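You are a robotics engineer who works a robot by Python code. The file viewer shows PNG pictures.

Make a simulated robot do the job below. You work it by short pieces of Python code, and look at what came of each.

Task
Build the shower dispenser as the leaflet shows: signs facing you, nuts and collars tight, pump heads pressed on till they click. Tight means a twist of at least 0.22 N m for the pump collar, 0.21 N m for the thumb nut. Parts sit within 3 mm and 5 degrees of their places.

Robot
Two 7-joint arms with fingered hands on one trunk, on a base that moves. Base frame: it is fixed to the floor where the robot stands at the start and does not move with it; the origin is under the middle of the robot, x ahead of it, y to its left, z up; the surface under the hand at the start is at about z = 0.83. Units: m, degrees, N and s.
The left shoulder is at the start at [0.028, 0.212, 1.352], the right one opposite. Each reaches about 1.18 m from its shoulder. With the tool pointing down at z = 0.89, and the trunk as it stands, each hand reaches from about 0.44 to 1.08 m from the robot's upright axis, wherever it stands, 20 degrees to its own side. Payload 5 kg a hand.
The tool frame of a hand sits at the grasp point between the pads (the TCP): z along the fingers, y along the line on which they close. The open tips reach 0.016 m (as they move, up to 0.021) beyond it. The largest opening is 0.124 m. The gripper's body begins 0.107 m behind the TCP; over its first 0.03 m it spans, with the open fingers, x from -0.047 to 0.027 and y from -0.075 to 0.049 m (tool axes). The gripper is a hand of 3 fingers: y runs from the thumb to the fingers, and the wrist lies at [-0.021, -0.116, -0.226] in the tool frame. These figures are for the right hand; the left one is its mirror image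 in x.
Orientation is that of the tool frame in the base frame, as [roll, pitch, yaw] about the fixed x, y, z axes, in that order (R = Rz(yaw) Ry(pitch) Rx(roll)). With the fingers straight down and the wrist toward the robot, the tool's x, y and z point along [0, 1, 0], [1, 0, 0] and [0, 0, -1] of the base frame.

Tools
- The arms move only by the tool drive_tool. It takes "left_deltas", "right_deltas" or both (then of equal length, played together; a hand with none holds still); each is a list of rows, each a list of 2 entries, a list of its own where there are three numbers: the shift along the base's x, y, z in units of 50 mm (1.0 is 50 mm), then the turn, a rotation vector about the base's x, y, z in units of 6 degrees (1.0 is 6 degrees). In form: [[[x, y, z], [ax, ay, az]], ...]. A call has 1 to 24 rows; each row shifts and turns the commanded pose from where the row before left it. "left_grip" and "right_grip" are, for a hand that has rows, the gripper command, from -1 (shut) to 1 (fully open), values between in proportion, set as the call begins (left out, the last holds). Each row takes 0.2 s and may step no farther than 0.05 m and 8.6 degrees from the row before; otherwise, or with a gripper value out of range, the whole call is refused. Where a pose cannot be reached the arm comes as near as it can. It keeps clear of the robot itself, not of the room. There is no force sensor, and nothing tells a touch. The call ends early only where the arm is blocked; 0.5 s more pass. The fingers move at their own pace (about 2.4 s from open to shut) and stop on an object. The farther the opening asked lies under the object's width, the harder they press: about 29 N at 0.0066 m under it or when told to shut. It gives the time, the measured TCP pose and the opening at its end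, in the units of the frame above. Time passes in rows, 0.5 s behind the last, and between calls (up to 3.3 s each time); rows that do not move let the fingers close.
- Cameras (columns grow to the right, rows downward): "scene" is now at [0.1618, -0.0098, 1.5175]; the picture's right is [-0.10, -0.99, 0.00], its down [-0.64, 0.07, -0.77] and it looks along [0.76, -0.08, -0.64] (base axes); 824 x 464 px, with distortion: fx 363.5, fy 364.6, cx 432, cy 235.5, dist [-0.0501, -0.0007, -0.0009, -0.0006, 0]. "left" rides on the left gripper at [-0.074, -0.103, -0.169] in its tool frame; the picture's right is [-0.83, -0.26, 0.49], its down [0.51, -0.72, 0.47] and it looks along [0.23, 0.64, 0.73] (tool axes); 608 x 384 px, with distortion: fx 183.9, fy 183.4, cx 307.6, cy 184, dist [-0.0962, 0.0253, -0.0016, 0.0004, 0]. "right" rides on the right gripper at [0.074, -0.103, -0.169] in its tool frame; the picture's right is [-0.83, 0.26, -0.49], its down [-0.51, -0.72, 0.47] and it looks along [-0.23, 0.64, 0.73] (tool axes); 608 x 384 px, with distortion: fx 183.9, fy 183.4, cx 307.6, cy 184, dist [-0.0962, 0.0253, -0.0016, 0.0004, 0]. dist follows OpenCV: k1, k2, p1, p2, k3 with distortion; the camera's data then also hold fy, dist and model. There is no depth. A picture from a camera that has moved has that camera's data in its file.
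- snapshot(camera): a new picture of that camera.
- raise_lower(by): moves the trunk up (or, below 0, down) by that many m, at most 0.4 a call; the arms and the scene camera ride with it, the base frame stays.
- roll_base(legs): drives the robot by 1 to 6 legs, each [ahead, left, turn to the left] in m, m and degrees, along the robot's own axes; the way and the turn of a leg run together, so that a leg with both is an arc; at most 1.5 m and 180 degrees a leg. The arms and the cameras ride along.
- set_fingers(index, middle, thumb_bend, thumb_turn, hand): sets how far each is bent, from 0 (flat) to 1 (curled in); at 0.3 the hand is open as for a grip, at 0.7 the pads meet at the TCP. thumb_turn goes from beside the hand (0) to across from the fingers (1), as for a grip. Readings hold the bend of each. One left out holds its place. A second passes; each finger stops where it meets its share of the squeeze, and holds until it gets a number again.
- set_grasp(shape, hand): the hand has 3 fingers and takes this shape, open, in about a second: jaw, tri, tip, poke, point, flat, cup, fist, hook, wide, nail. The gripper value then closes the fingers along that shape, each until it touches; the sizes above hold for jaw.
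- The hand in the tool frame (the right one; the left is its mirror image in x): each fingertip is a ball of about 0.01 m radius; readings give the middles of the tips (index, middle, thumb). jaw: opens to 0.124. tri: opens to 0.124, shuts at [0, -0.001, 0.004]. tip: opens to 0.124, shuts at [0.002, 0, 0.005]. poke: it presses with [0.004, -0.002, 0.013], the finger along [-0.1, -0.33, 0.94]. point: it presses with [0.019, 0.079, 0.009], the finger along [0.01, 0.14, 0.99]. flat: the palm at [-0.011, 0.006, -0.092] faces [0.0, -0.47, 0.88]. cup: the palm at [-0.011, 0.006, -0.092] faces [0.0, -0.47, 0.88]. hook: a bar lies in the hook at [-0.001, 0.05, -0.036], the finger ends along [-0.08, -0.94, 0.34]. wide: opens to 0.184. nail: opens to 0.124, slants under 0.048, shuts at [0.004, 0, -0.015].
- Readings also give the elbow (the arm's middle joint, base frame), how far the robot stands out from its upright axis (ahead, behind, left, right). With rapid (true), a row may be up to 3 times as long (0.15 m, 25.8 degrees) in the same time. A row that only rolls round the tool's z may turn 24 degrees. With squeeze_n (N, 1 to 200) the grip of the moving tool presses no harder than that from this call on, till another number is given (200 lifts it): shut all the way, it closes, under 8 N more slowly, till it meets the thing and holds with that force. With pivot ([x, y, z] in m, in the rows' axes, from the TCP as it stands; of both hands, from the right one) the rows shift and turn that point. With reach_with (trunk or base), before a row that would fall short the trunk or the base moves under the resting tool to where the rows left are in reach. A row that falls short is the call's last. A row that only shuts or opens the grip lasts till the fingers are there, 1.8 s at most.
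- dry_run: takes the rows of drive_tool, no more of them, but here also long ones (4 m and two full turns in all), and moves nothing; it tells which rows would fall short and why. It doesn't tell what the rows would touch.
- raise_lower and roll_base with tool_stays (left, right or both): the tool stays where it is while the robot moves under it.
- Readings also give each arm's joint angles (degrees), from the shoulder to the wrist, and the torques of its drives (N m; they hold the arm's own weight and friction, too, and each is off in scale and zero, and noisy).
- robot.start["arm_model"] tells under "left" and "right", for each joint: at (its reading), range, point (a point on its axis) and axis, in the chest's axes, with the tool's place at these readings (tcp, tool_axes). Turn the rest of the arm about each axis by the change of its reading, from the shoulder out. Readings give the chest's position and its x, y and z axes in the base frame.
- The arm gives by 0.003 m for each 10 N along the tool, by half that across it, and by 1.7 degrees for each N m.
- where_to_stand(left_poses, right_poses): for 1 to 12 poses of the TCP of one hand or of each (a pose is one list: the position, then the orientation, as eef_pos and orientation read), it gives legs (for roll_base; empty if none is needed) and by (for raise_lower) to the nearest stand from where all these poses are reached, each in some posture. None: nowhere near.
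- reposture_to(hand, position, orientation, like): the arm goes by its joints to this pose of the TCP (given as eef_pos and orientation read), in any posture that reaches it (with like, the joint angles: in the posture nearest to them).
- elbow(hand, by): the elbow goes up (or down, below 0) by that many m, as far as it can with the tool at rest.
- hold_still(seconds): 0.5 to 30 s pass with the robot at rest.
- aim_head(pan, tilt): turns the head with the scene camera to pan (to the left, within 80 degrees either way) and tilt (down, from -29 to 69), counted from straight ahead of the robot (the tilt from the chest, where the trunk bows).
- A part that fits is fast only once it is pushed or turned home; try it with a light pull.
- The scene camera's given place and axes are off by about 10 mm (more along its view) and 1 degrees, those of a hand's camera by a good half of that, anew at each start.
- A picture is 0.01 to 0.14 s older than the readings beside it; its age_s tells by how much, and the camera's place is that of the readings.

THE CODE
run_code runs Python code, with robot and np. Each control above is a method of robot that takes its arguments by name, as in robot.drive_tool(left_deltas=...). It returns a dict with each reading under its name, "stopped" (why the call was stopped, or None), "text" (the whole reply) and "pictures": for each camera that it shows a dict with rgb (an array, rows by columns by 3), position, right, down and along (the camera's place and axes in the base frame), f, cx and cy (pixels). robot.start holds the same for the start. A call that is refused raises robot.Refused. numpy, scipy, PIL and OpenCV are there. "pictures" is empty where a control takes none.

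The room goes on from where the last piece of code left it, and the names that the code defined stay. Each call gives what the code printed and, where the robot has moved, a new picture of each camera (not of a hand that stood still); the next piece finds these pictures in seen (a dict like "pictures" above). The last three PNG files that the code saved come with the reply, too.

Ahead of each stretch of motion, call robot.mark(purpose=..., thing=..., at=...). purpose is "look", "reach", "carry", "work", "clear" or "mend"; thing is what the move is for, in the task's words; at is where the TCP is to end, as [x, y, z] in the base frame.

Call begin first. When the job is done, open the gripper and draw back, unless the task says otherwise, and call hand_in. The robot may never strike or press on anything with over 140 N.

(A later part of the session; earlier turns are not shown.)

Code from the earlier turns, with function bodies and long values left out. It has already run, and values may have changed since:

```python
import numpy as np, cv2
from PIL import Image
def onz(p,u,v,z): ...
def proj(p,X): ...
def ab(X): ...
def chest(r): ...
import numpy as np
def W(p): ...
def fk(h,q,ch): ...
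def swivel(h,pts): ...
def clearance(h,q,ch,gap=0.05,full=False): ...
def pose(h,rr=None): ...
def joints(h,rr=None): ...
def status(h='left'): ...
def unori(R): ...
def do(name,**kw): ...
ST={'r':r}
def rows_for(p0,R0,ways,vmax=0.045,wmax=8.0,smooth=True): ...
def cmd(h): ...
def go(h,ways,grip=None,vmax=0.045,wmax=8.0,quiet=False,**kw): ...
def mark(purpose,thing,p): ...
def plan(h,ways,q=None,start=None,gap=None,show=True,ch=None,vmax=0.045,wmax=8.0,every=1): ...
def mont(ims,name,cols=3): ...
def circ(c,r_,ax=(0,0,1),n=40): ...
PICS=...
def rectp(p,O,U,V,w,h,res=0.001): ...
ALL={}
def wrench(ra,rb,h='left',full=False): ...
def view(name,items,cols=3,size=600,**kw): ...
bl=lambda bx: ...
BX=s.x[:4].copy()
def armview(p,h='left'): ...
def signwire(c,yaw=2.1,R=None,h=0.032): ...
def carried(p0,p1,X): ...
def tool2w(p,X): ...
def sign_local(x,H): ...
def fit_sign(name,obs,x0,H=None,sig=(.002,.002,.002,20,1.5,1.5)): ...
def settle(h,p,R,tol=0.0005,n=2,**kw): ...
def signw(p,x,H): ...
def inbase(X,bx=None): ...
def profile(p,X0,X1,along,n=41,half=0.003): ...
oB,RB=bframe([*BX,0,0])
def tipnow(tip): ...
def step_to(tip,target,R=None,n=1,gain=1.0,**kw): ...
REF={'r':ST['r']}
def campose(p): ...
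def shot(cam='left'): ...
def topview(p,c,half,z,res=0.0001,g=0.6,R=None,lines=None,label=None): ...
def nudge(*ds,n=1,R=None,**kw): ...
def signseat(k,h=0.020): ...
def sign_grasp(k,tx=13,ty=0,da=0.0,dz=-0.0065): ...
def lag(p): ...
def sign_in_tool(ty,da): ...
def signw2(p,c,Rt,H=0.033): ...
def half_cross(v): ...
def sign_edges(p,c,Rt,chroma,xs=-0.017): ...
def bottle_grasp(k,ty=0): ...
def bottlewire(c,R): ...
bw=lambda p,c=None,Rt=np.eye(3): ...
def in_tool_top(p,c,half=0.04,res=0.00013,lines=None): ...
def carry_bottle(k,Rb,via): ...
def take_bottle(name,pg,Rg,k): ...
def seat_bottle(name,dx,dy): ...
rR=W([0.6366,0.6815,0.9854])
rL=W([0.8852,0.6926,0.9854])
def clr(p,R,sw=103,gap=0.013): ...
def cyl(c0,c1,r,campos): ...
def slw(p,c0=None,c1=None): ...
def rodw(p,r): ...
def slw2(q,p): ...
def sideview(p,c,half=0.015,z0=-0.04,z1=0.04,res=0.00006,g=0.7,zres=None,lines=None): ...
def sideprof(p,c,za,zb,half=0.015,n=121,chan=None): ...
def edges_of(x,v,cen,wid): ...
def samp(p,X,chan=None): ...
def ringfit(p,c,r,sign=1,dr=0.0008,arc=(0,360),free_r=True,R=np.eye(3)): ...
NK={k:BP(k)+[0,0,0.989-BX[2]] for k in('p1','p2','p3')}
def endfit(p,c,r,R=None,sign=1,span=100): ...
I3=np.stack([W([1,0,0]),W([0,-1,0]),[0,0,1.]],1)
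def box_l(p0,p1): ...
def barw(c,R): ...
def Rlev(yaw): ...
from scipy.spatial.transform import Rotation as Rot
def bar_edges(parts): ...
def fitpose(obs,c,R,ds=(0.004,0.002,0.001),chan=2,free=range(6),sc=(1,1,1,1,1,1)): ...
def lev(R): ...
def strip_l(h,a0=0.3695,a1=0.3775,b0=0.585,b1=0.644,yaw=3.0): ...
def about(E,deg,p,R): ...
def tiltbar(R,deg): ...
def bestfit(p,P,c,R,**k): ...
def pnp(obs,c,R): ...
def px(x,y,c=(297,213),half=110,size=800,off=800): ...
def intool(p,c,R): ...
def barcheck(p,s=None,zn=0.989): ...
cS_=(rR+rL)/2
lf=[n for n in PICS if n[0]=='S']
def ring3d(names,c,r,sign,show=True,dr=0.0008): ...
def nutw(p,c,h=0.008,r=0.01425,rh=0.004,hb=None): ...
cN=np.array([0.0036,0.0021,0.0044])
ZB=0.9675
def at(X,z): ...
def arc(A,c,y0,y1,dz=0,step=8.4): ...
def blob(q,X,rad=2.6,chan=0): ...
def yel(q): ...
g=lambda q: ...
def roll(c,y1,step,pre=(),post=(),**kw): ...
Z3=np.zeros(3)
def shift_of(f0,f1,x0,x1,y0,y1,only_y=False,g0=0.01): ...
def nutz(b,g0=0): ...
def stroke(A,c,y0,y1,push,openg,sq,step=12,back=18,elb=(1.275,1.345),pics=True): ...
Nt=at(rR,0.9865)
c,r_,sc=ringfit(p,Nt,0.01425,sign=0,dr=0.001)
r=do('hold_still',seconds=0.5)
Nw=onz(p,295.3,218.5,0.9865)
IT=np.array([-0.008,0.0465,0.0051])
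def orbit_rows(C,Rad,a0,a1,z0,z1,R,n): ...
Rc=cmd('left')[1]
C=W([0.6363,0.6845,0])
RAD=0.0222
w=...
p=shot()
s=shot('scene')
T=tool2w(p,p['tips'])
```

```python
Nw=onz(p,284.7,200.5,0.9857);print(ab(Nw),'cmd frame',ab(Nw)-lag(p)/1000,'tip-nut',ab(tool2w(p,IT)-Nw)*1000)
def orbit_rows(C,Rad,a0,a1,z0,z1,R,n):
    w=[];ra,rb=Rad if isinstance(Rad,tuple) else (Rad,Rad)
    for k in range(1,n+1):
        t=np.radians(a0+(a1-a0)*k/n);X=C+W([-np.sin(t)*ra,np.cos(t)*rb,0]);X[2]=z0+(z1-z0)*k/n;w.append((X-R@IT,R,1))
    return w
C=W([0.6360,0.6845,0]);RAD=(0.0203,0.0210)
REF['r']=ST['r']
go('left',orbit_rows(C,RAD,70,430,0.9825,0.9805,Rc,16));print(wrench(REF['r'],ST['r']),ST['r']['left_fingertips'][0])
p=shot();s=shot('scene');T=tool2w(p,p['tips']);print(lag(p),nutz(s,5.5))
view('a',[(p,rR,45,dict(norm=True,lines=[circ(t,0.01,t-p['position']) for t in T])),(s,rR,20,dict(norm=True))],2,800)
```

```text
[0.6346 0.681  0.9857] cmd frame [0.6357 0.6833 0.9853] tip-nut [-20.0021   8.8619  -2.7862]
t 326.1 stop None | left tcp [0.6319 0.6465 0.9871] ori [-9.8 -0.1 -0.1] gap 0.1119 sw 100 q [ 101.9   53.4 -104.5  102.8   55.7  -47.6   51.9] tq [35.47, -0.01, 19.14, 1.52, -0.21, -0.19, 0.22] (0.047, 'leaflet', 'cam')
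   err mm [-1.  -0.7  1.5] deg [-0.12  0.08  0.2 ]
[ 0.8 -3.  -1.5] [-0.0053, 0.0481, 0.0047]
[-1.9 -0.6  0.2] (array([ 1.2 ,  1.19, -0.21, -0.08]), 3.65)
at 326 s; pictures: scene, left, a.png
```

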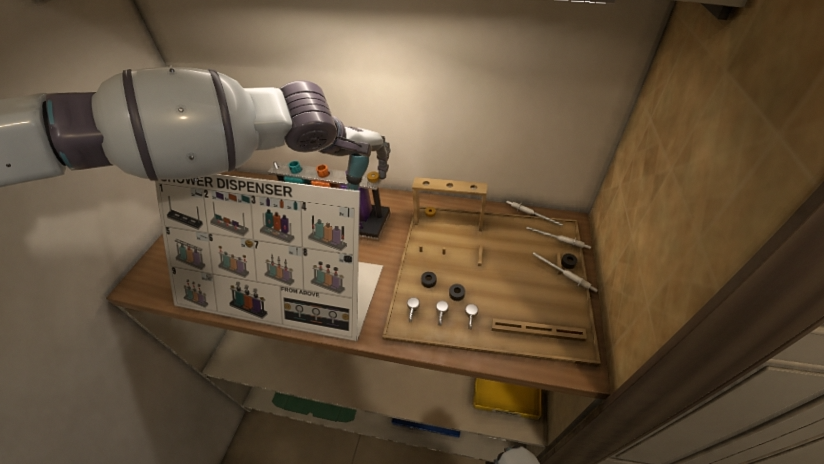

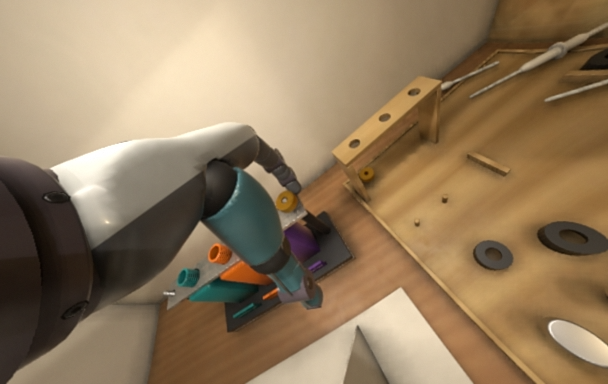

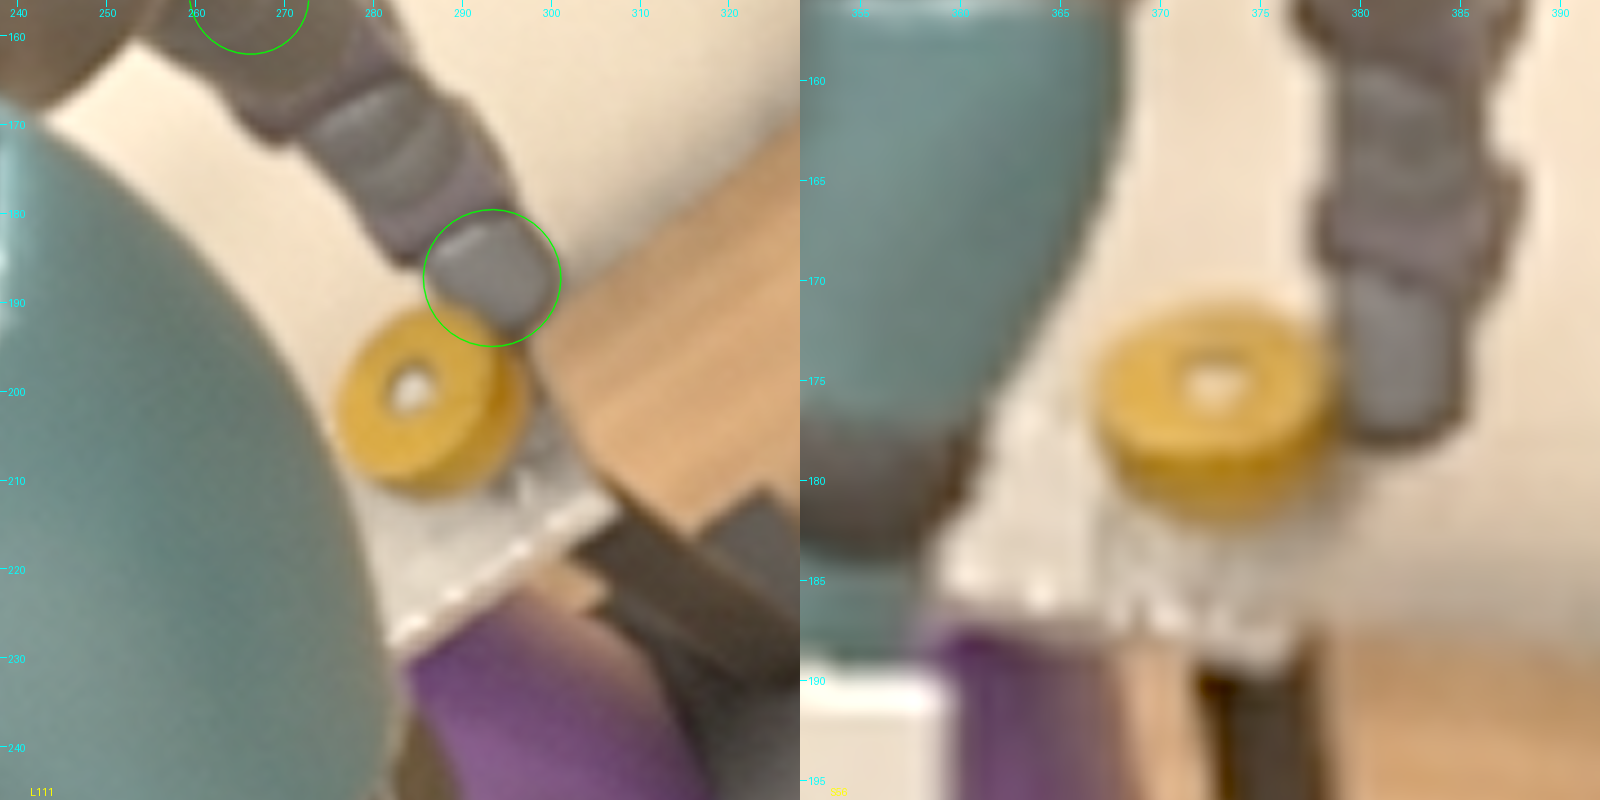

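```python
import os;print(sorted(f for f in os.listdir('.') if f.endswith('png')))
P0,P1=W([0.98,0.4877,1.0545]),W([0.6167,0.386,0.8827])
cands=[]
for n,q in {**PICS,**ALL}.items():
    X=W([0.8,0.44,0.97]);d=X-q['position'];u=np.ravel(proj(q,X))
    if d@q['along']>0 and 0<u[0]<q['rgb'].shape[1] and 0<u[1]<q['rgb'].shape[0] and ab(q['position'])[1]<0.42: cands.append((round(np.linalg.norm(d)/q['f']*1000,2),n))
print(sorted(cands)[:12]);print(type(lf),getattr(lf,'shape',None))
# stack many scene pictures for a sharper leaflet
e1=W([0.6192,0.4834,1.0511])-W([0.9811,0.4877,1.0545]);e1/=np.linalg.norm(e1);e2=W([0.9702,0.3898,0.8865])-W([0.9811,0.4877,1.0545]);e2-=e1*(e2@e1);e2/=np.linalg.norm(e2)
O=W([0.9811,0.4877,1.0545])-e1*0.04-e2*0.05
ims=[rectp(ALL[n],O,e1,e2,1760,1240,0.00025).astype(np.float32) for n in ('S20','S21','S22','S23','S34','S35','S36','S41','S42','S43','S44')]
ref=ims[0].mean(2);acc=[]
for im in ims:
    (dx,dy),_=cv2.phaseCorrelate(ref[300:1100,300:1500].astype(np.float64),im.mean(2)[300:1100,300:1500].astype(np.float64));acc.append(cv2.warpAffine(im,np.float32([[1,0,-dx],[0,1,-dy]]),(1760,1240))/im[300:1100,300:1500].mean())
m=np.median(acc,0);m=m+1.0*(m-cv2.GaussianBlur(m,(0,0),6));Image.fromarray((255*np.clip(m/np.percentile(m,99),0,1)).astype(np.uint8)).save('a.png')
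```

```text
['a.png', 'b.png', 'c.png']
[(np.float64(1.87), 'R4'), (np.float64(1.88), 'L1'), (np.float64(1.89), 'R3'), (np.float64(2.06), 'L2'), (np.float64(2.07), 'L3'), (np.float64(2.13), 'S10'), (np.float64(2.13), 'S12'), (np.float64(2.13), 'S13'), (np.float64(2.13), 'S14'), (np.float64(2.13), 'S15'), (np.float64(2.13), 'S16'), (np.float64(2.13), 'S17')]
<class 'list'> None
at 326 s; pictures: a.png
```

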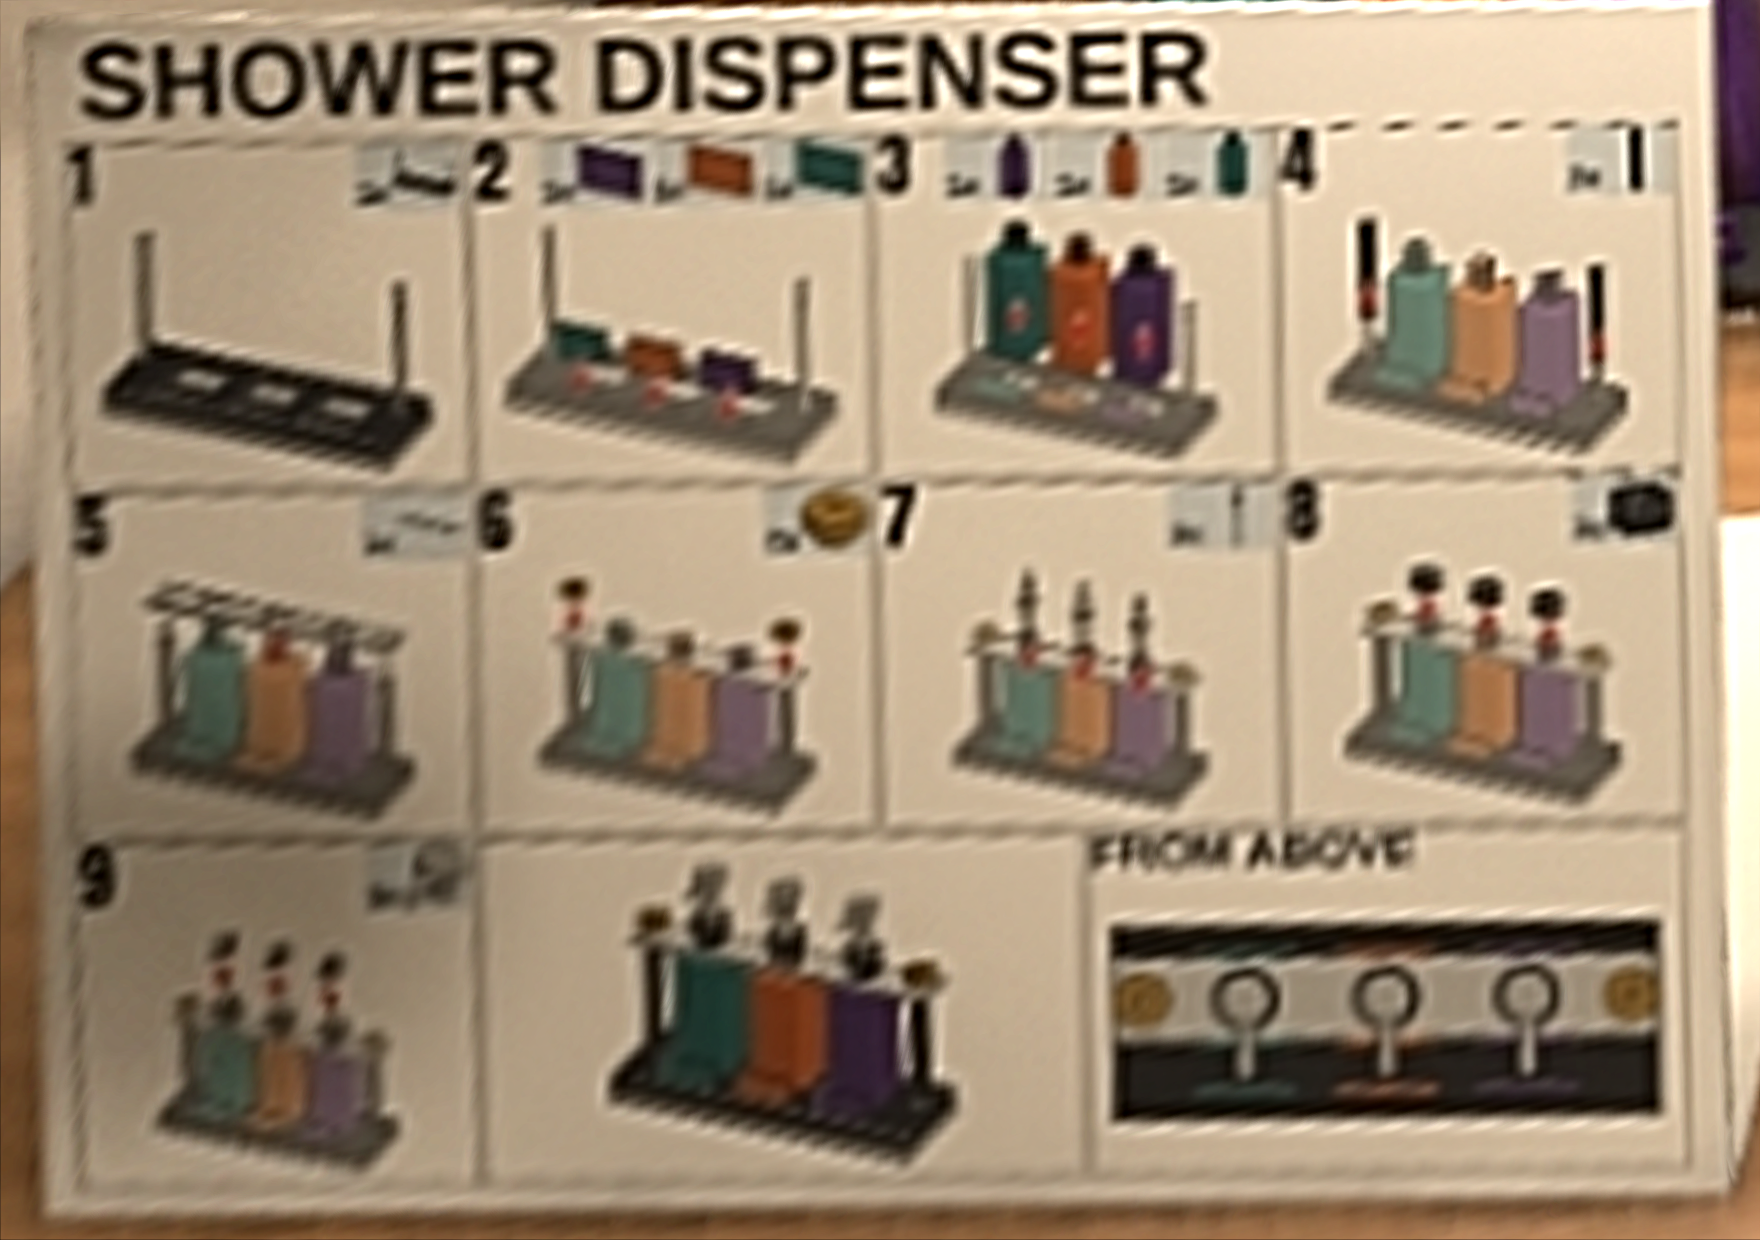

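```python
pc,Rc=cmd('left')
A=W([0.6360,0.6845,0.9825])
pA_=A-Rc@cN
w=[(pc+W([-0.002,0.020,0.002]),Rc,2),(pc+W([0,0.022,0.002]),Rc,5),(pA_,Rc,4)]
go('left',w,grip=0.2);print(ST['r']['left_fingertips'],ST['r']['left_bend'])
p=shot();s=shot('scene');print(nutz(s,3.7))
view('a',[(p,rR,45,dict(norm=True)),(s,rR,20,dict(norm=True))],2,800)
```

```text
t 328.9 stop None | left tcp [0.6338 0.6798 0.9877] ori [-9.7  0.1 -0. ] gap 0.0735 sw 100 q [ 101.9   50.4 -104.4   96.9   59.3  -46.1   48.3] tq [39.27, -1.73, 21.52, 1.01, -0.69, 0.43, 0.4] (0.06, 'back', 'tip')
   err mm [ 1.  -2.   0.8] deg [0.1  0.02 0.3 ]
[[-0.0087, 0.0457, 0.005], [0.015, 0.0471, 0.0046], [0.0001, -0.0482, 0.0034]] [0.46, 0.46, 0.46, 0.99]
(array([1.2 , 1.28, 0.05, 0.03]), 3.46)
at 329 s; pictures: scene, left, a.png
```

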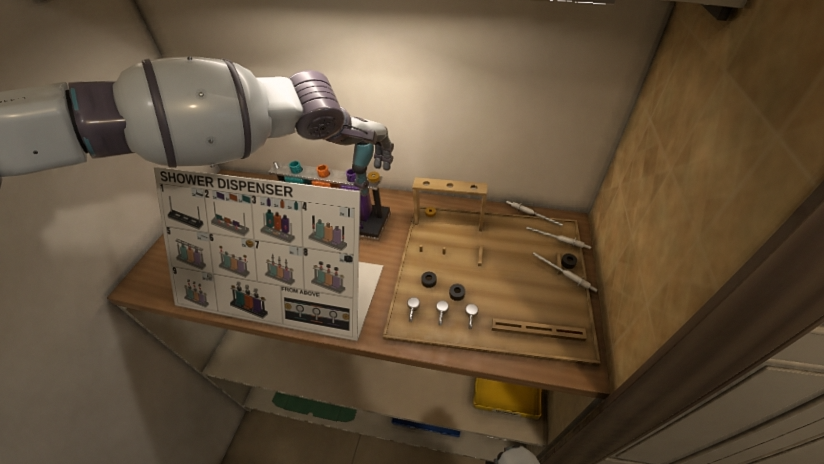

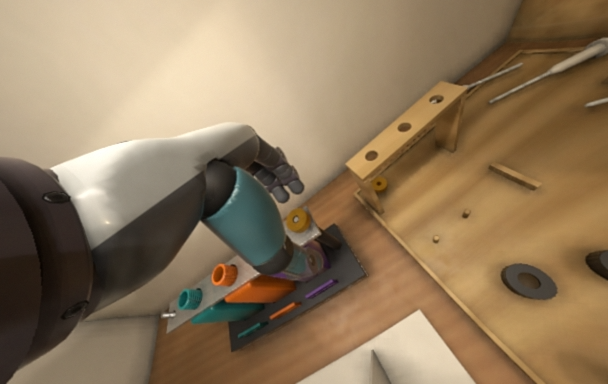

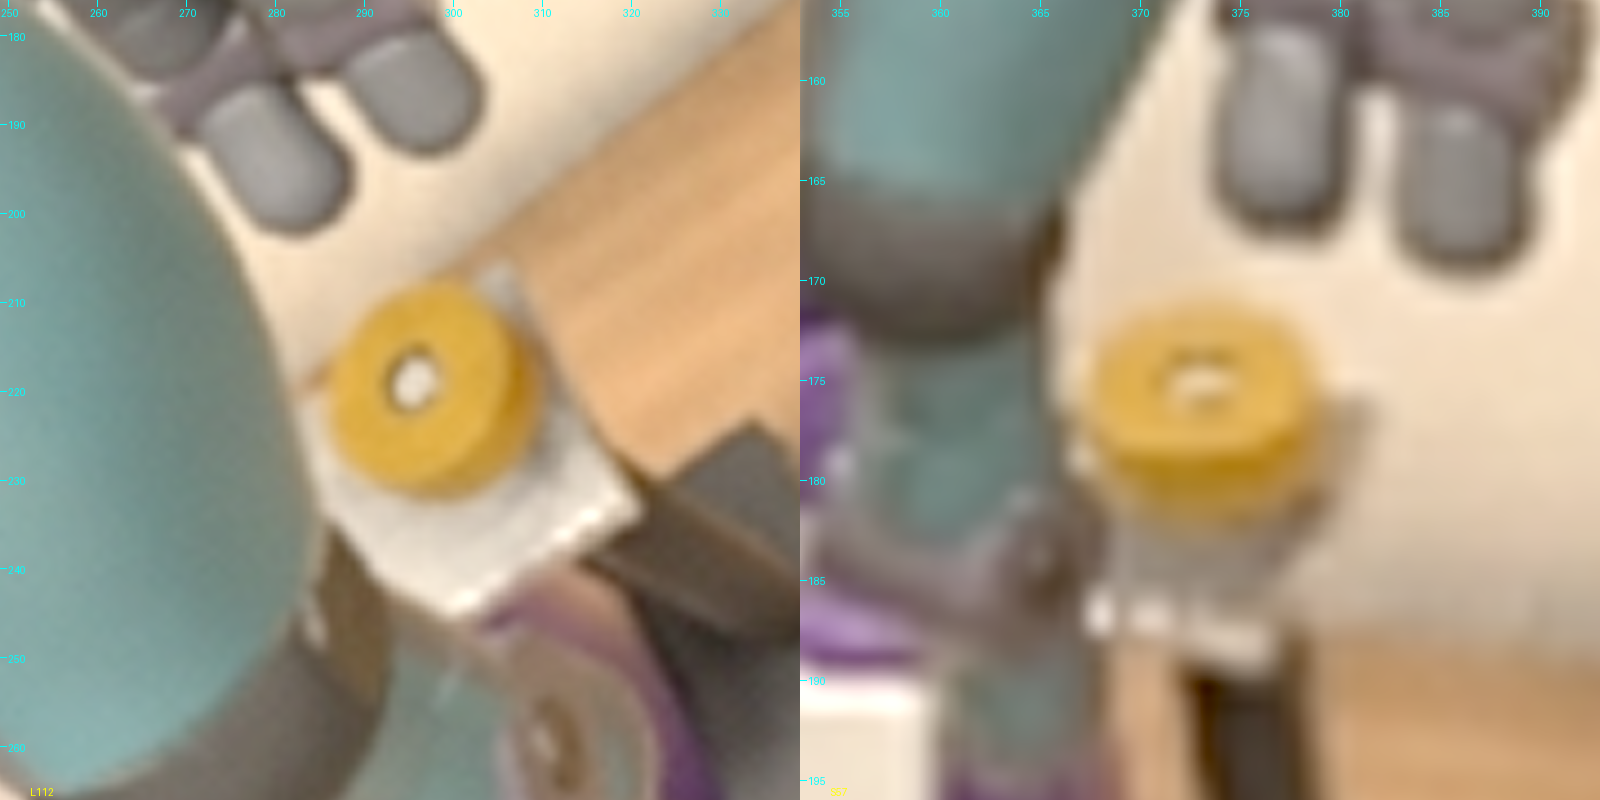

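```python
REF['r']=ST['r']
nudge((0,0,0),grip=-1,squeeze_n=15);T0=np.array(ST['r']['left_fingertips'])*1000;r0=ST['r'];p0_=shot()
r=roll(cN,-65,11);T1=np.array(r['left_fingertips'])*1000;print(T0.round(1).tolist(),T1.round(1).tolist(),unori(pose('left')[1]),r['left_joint torques'])
p=shot();s=shot('scene');print(nutz(s,3.8))
view('a',[(p0_,tool2w(p0_,cN),30,dict(norm=True)),(p,tool2w(p,cN),30,dict(norm=True)),(s,rR,16,dict(norm=True))],3,600)
```

```text
t 331.8 off cmd mm [0.6 2.  0.5] F [ 0.6 -0.3 -0.8] gap 0.0201 tq [0.92, -0.71, 0.21, 0.42]
[[-8.7, 17.9, 5.0], [15.7, 18.2, 5.1], [-0.3, -20.0, 3.6]] [[-8.7, 17.9, 5.0], [15.7, 18.2, 5.1], [-0.6, -19.9, 3.8]] [-64.6009  -0.5     -0.1   ] [41.46, 0.85, 20.03, 0.7, 0.51, -0.03, 0.35]
(array([1.49, 1.45, 0.12, 0.18]), 3.66)
at 333 s; pictures: scene, left, a.png
```

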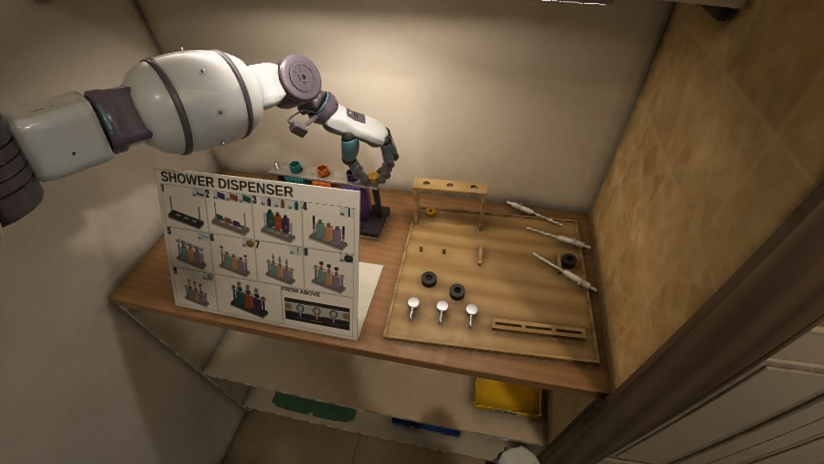

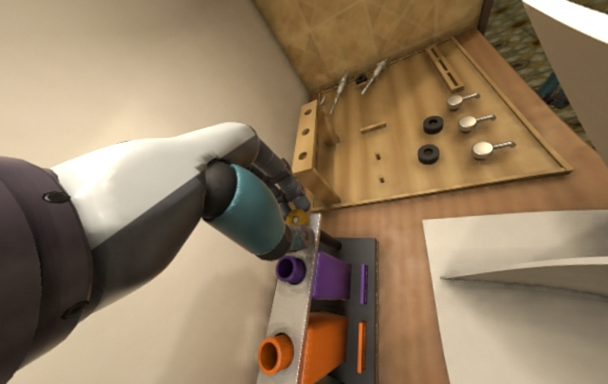

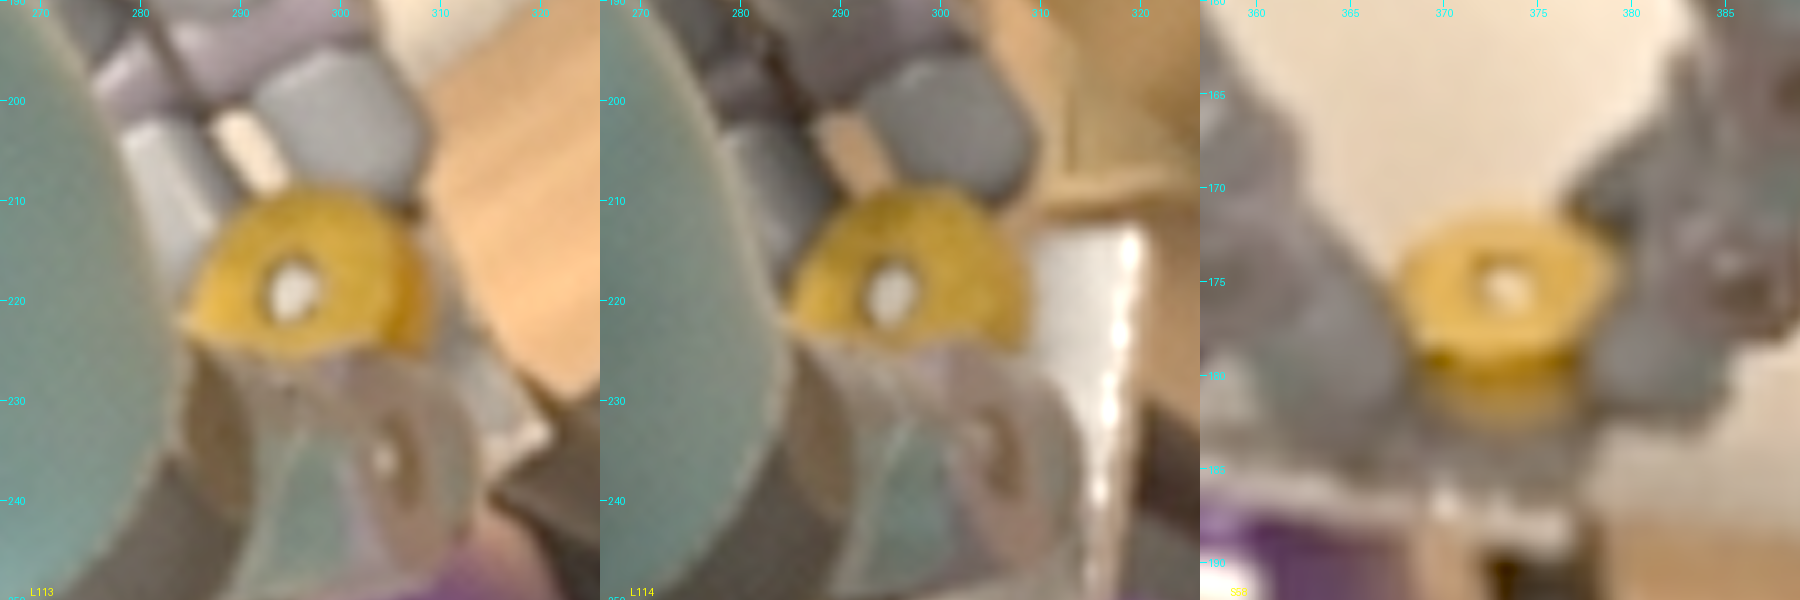

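```python
zn=3.7;its=[]
for i in range(8):
    A[2]=max(0.9787,0.9886-(zn+0.4)/1000-0.002)
    p,s=stroke(A,cN,45,-68,0.0005,-0.36,13,step=11.4,back=14.2,elb=(1.235,1.36),pics=i%3==1);e,z2=nutz(s,zn+0.4);print('     nut sunk',z2,e)
    if i%3==1: its+=[(p,tool2w(p,cN),25,dict(norm=True)),(s,rR,16,dict(norm=True))]
    zn=0.5*(zn+0.39)+0.5*z2
    T=np.array(ST['r']['left_fingertips'])*1000
    if (T[0,0]+T[1,0])/2-T[2,0]>8: break
view('a',its[0::2]+its[1::2],len(its)//2,550)
```

```text
t 341 dz 0.4 yaw -67.8 gap 0.0203 tips x [-8.2 16.4 -0.3] y [ 17.2  17.9 -21. ] sw 92 (0.055, 'upshelf', 'fore') tq [-0.18, 0.15, 0.41]
     nut sunk 3.92 [ 1.49  1.5  -0.08  0.12]
t 349 dz 0.3 yaw -67.9 gap 0.0185 tips x [-8.7 16.3 -4.9] y [ 6.9 33.6 -8.1] sw 90 (0.058, 'upshelf', 'fore') tq [-0.65, 1.91, 0.01]
     nut sunk -0.22 [-0.45 -3.21  0.79 -1.75]
at 349 s; pictures: scene, left, a.png
```

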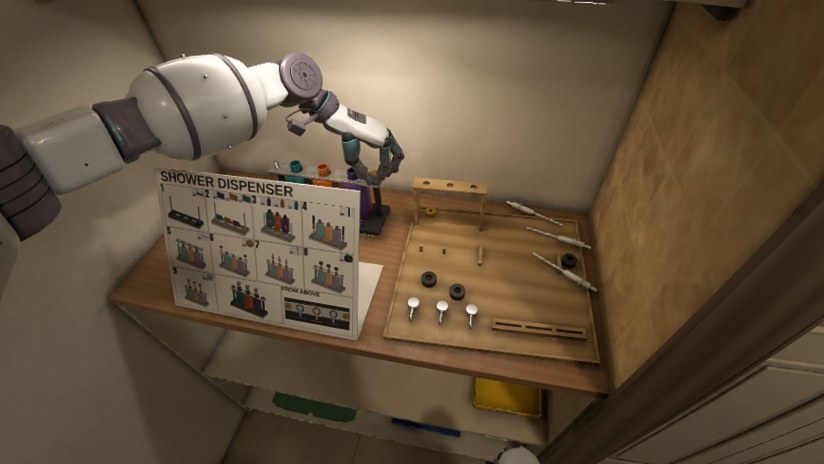

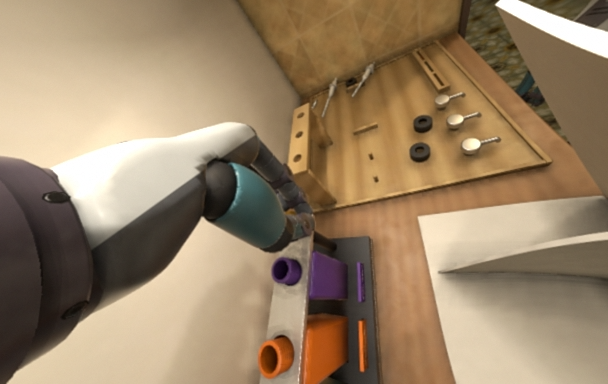

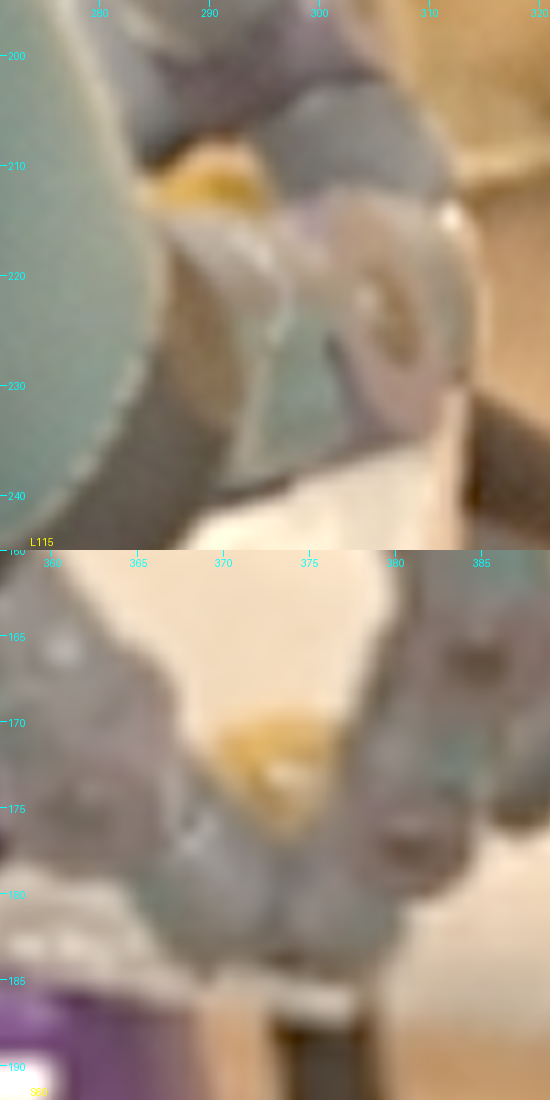

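```python
r0=ST['r'];pA=ALL['L115'];sA=s
print(r0['left_fingertips'],r0['left_joint torques'])
mark('clear','thumb nut',cmd('left')[0])
nudge((0,0,0),grip=-0.3)
print(wrench(ST['r'],r0,full=True),ST['r']['left_fingertips'])
p=shot();s=shot('scene');print(nutz(s,4),lag(p))
view('a',[(q,rR-[0,0,0.06],45,dict(norm=True,lines=bl(BX)+barw(at(cS_,ZB),RB))) for q in (ALL['S59'],sA,s)]+[(q,rR-[0,0,0.03],90,dict(norm=True,lines=bl(BX)+barw(at(cS_,ZB),RB))) for q in (ALL['L114'],pA,p)],3,620)
```

```text
[[-0.0087, 0.0069, 0.004], [0.0163, 0.0336, 0.0043], [-0.0049, -0.0081, 0.001]] [44.94, 4.3, 22.05, -1.73, -0.65, 1.91, 0.01]
  t 350.3 off cmd mm [0.6 1.1 1.8] F [-3.2  9.3  5. ] gap 0.0453 tq [3.06, 0.98, 0.33, 0.37]
(array([ 3.9, 11.7, -0.9]), array([ 0.84,  0.12, -0.34])) [[-0.0079, 0.0325, 0.0053], [0.0163, 0.0306, 0.005], [-0.0003, -0.0331, 0.0029]]
(array([ 0.01,  0.1 ,  0.62, -1.3 ]), 3.89) [-2.2 -3.9  0.4]
at 350 s; pictures: scene, left, a.png
```

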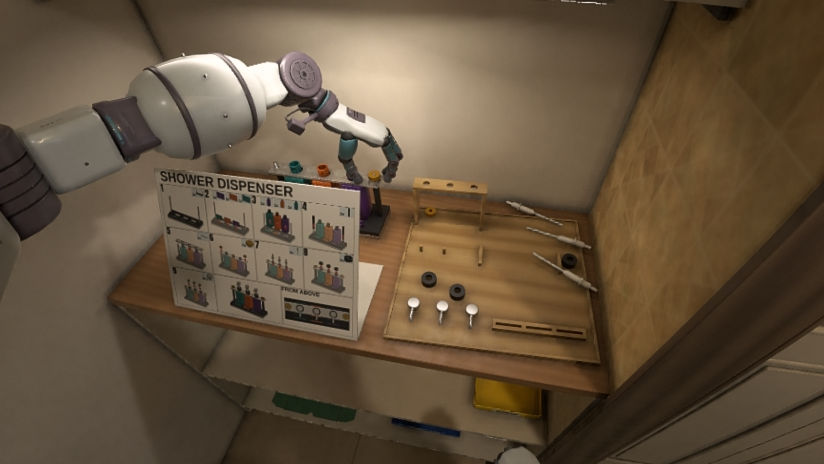

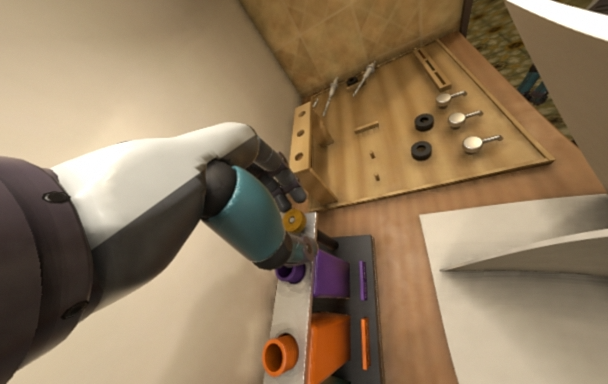

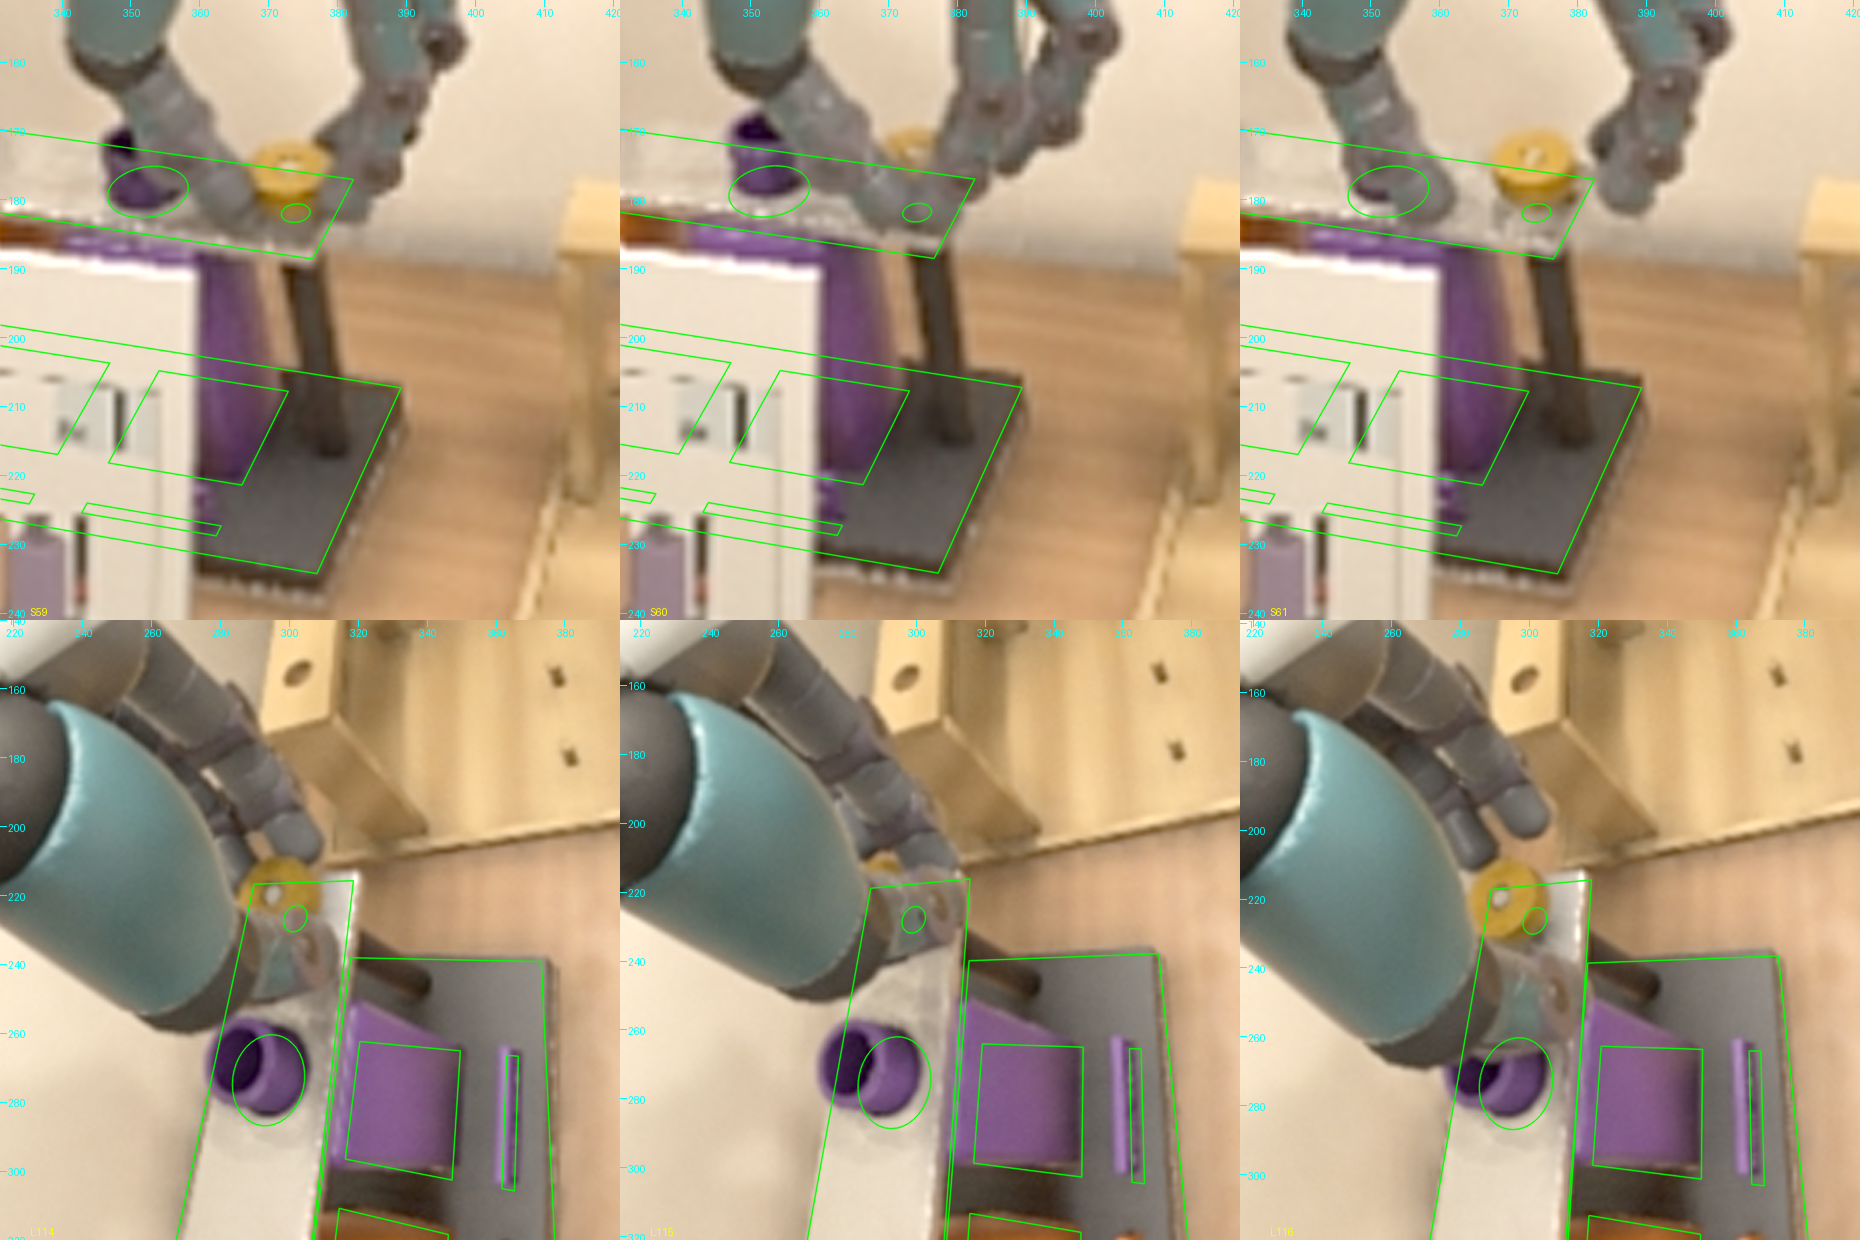

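```python
ZN=0.9847
for n in ('L114','L116'):
    q=ALL[n];o=[]
    c,r_,sc=ringfit(q,at(rR+W([0,0.004*(n=='L116'),0]),ZN),0.0030,sign=-1,dr=0.0006);o.append(('nut',ab(c).round(4),round(r_*1000,1),round(sc,2),'tool',((c-q['pose'][0])@q['pose'][1]*1000).round(1)))
    for k in('p1','p2'):
        c,r_,sc=ringfit(q,NK[k]+W([0,0.003*(n=='L116'),0]),0.0087);o.append((k,ab(c).round(4),round(r_*1000,1),round(sc,2)))
    print(n,lag(q),o)
mont([topview(ALL[n],at(rR+W([0.06,0,0]),ZN),(0.09,0.03),ZN,res=0.00012,R=I3) for n in('L114','L116')],'a.png',1)
for n,m in (('S59','S61'),):
    a,b=ALL[n],ALL[m]
    for nm,box in(('left rod',(270,283,160,172)),('teal',(286,302,158,170)),('orange',(316,330,162,174)),('bar corner',(370,382,186,195)),('rack',(412,425,176,190))):
        print(nm,shift_of(g(a),g(b),*box).round(2))
print('px per mm a',np.ravel(proj(s,rR+W([.001,0,0])))-np.ravel(proj(s,rR)),'b',np.ravel(proj(s,rR+W([0,.001,0])))-np.ravel(proj(s,rR)))
```

```text
L114 [-2.5 -3.9  0. ] [('nut', array([0.6335, 0.6803, 0.9847]), np.float64(3.0), np.float64(0.48), 'tool', array([3.3, 2. , 2.2])), ('p1', array([0.6861, 0.6809, 0.989 ]), np.float64(8.7), np.float64(1.11)), ('p2', array([0.7591, 0.6838, 0.989 ]), np.float64(9.2), np.float64(0.9))]
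L116 [-2.2 -3.9  0.4] [('nut', array([0.6334, 0.685 , 0.9847]), np.float64(2.8), np.float64(0.45), 'tool', array([7.6, 4.1, 1.7])), ('p1', array([0.689 , 0.6788, 0.989 ]), np.float64(2.9), np.float64(1.04)), ('p2', array([0.7588, 0.6856, 0.989 ]), np.float64(9.2), np.float64(0.94))]
left rod [-0.23  0.18]
teal [ 0.1  -0.24]
orange [ 0.47 -0.66]
bar corner [ 0.74 -1.45]
rack [ 0.25 -0.04]
px per mm a [-0.4233 -0.0471] b [ 0.1293 -0.2751]
at 350 s; pictures: a.png
```

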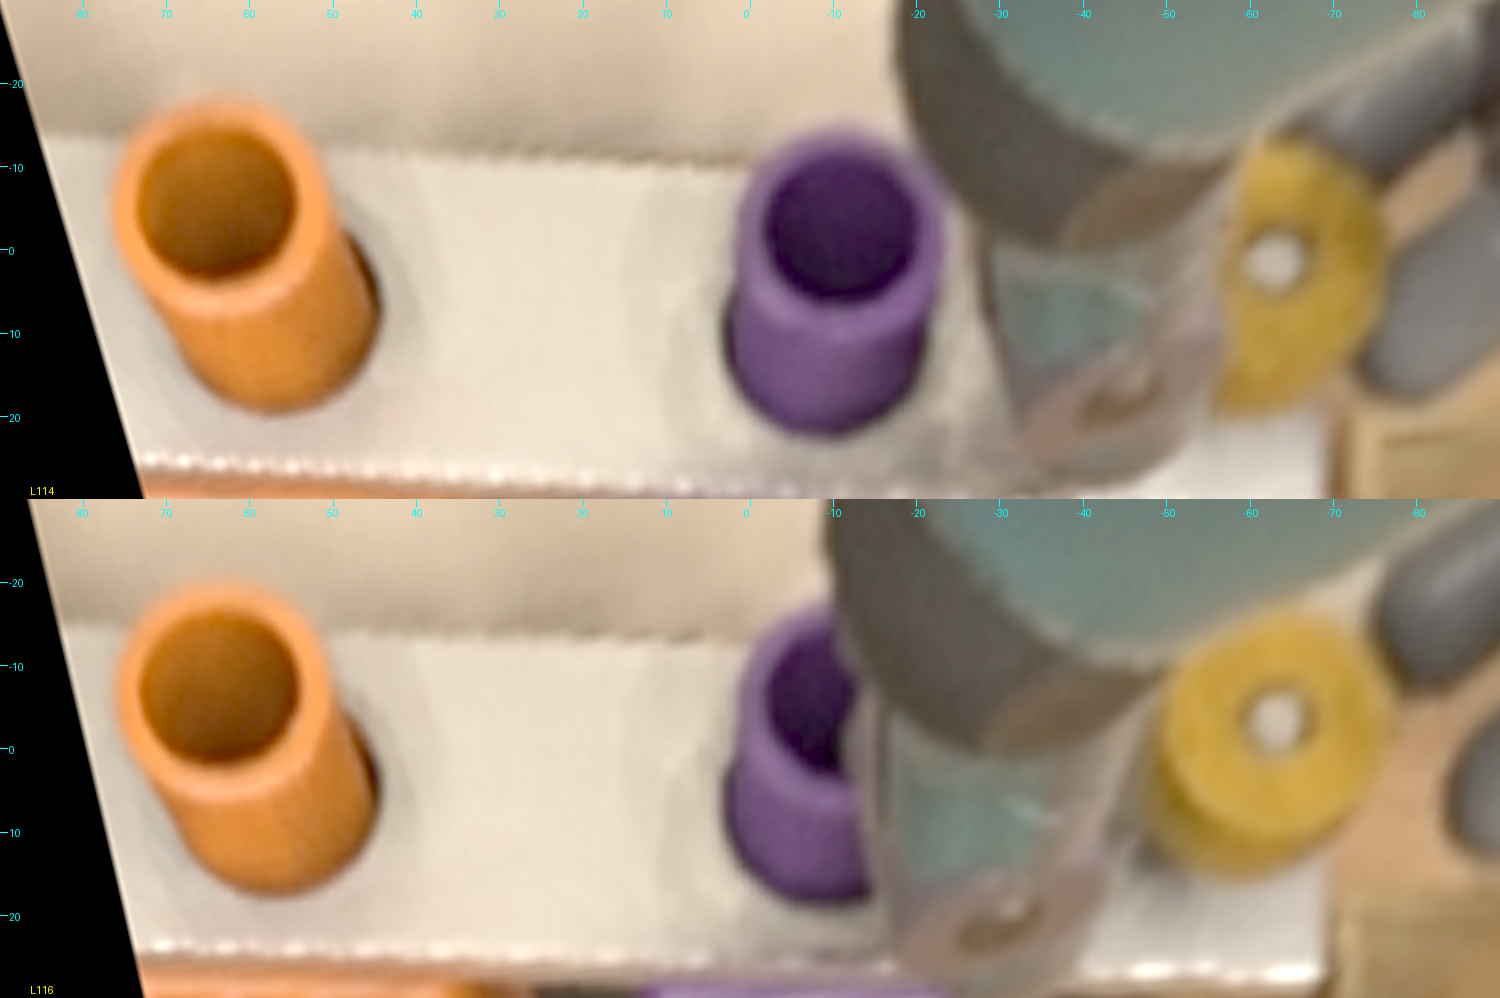

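```python
def move_assembly(dR,dL):
    "shift of the right and left rod in shelf axes (m)"
    global rR,rL,BX,RB,NK,cS_
    r0,l0=rR.copy(),rL.copy();rR=rR+W([*dR,0]);l1=rL+W([*dL,0]);u0=(l0-r0);u1=l1-rR
    an=np.arctan2(u1[1],u1[0])-np.arctan2(u0[1],u0[0]);Q=Rot.from_rotvec([0,0,an]).as_matrix();T=lambda X:rR+Q@(X-r0)
    rL=T(l0);NK={k:T(v) for k,v in NK.items()};cS_=T(cS_);RB=Q@RB;BX=list(BX);BX[0],BX[1]=ab(rR)[:2];BX[3]-=np.degrees(an);print('BX',np.round(BX,4),ab(rL).round(4))
move_assembly((0,0.0048),(0,-0.001))
A=W([0.6360,0.6893,0.9822])
def tipsum(r):
    T=np.array(r['left_fingertips'])*1000;return 'tips x %s y %s'%(T[:,0].round(1),T[:,1].round(1)),T
def stroke(A,c,y0,y1,push,openg,sq,step=11.8,back=15.7,elb=(1.235,1.36),pics=True,check=True,ymax=24):
    pc,Rc=cmd('left');d=A-(pc+Rc@c)
    r=roll(c,y0,back,pre=[d*0.5,d*0.5],left_grip=openg)
    ez=r['left_elbow'][2]
    if ez<elb[0]: r=do('elbow',hand='left',by=round(elb[1]-ez,3));print('   elbow',ez,'->',r['left_elbow'][2])
    REF['r']=ST['r']
    if check:
        r=do('drive_tool',left_deltas=[[[0,0,0],[0,0,0]]],left_grip=-1,squeeze_n=sq);t,T=tipsum(r)
        assert abs(T[0,1]-T[1,1])<5 and T[:2,1].max()<ymax,t
        r=roll(c,y1,step,pre=[np.array([0,0,-push])] if push else [])
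    else: r=roll(c,y1,step,pre=[Z3,Z3,np.array([0,0,-push])],left_grip=-1,squeeze_n=sq)
    p=shot() if pics else None;s=shot('scene');pts=fk('left',joints('left'),chest(r))[0];t,T=tipsum(r)
    cl=clearance('left',joints('left'),chest(r),0.03)
    print('t %.0f'%r['clock'],'dz %.1f'%((pose('left')[0]-cmd('left')[0])[2]*1000),'yaw %.1f'%unori(pose('left')[1])[0],t,'sw %.0f'%swivel('left',pts),cl[0],'tq',r['left_joint torques'][4:],end=' ');assert cl[0]>0.015
    return p,s,T
def nutz(b,g0=0):
    a=ALL['S41'];sl=np.s_[150:230,330:410];ref=shift_of(g(a)[sl],g(b)[sl],40,52,37,45,g0=-1.3)
    e1=shift_of(yel(a)[sl],yel(b)[sl],39,45,17,22.5,True,g0*0.35+ref[1])[1];e2=shift_of(g(a)[sl],g(b)[sl],40.5,46,25.5,29.5,True,g0*0.35+ref[1])[1]
    return np.round([e1,e2,*ref],2),round(float(((e1+e2)/2-ref[1])/0.35),2)
mark('work','thumb nut',A)
zn=3.9;its=[]
for i in range(4):
    A[2]=max(0.9787,0.9886-(zn+0.33)/1000-0.002)
    p,s,T=stroke(A,cN,36,-58,0,-0.39,13,pics=True);e,z2=nutz(s,zn+0.33);print('sunk',z2,e)
    its+=[(p,tool2w(p,cN),25,dict(norm=True)),(s,rR,16,dict(norm=True))]
    zn=0.5*(zn+0.33)+0.5*z2
    if (T[0,0]+T[1,0])/2-T[2,0]>7 or abs(T[0,1]-T[1,1])>5: break
view('a',its[0::2]+its[1::2],len(its)//2,450)
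```

```text
BX [0.6366 0.6863 0.8569 1.2282] [0.8854 0.6916 0.9854]
t 356 dz 0.0 yaw -57.5 tips x [-8.7 16.3 -4.3] y [ 13.8  20.1 -16.8] sw 88 0.058 tq [-1.57, 1.78, -0.05] sunk 4.0 [ 0.32  0.08  0.81 -1.2 ]
at 356 s; pictures: scene, left, a.png
```

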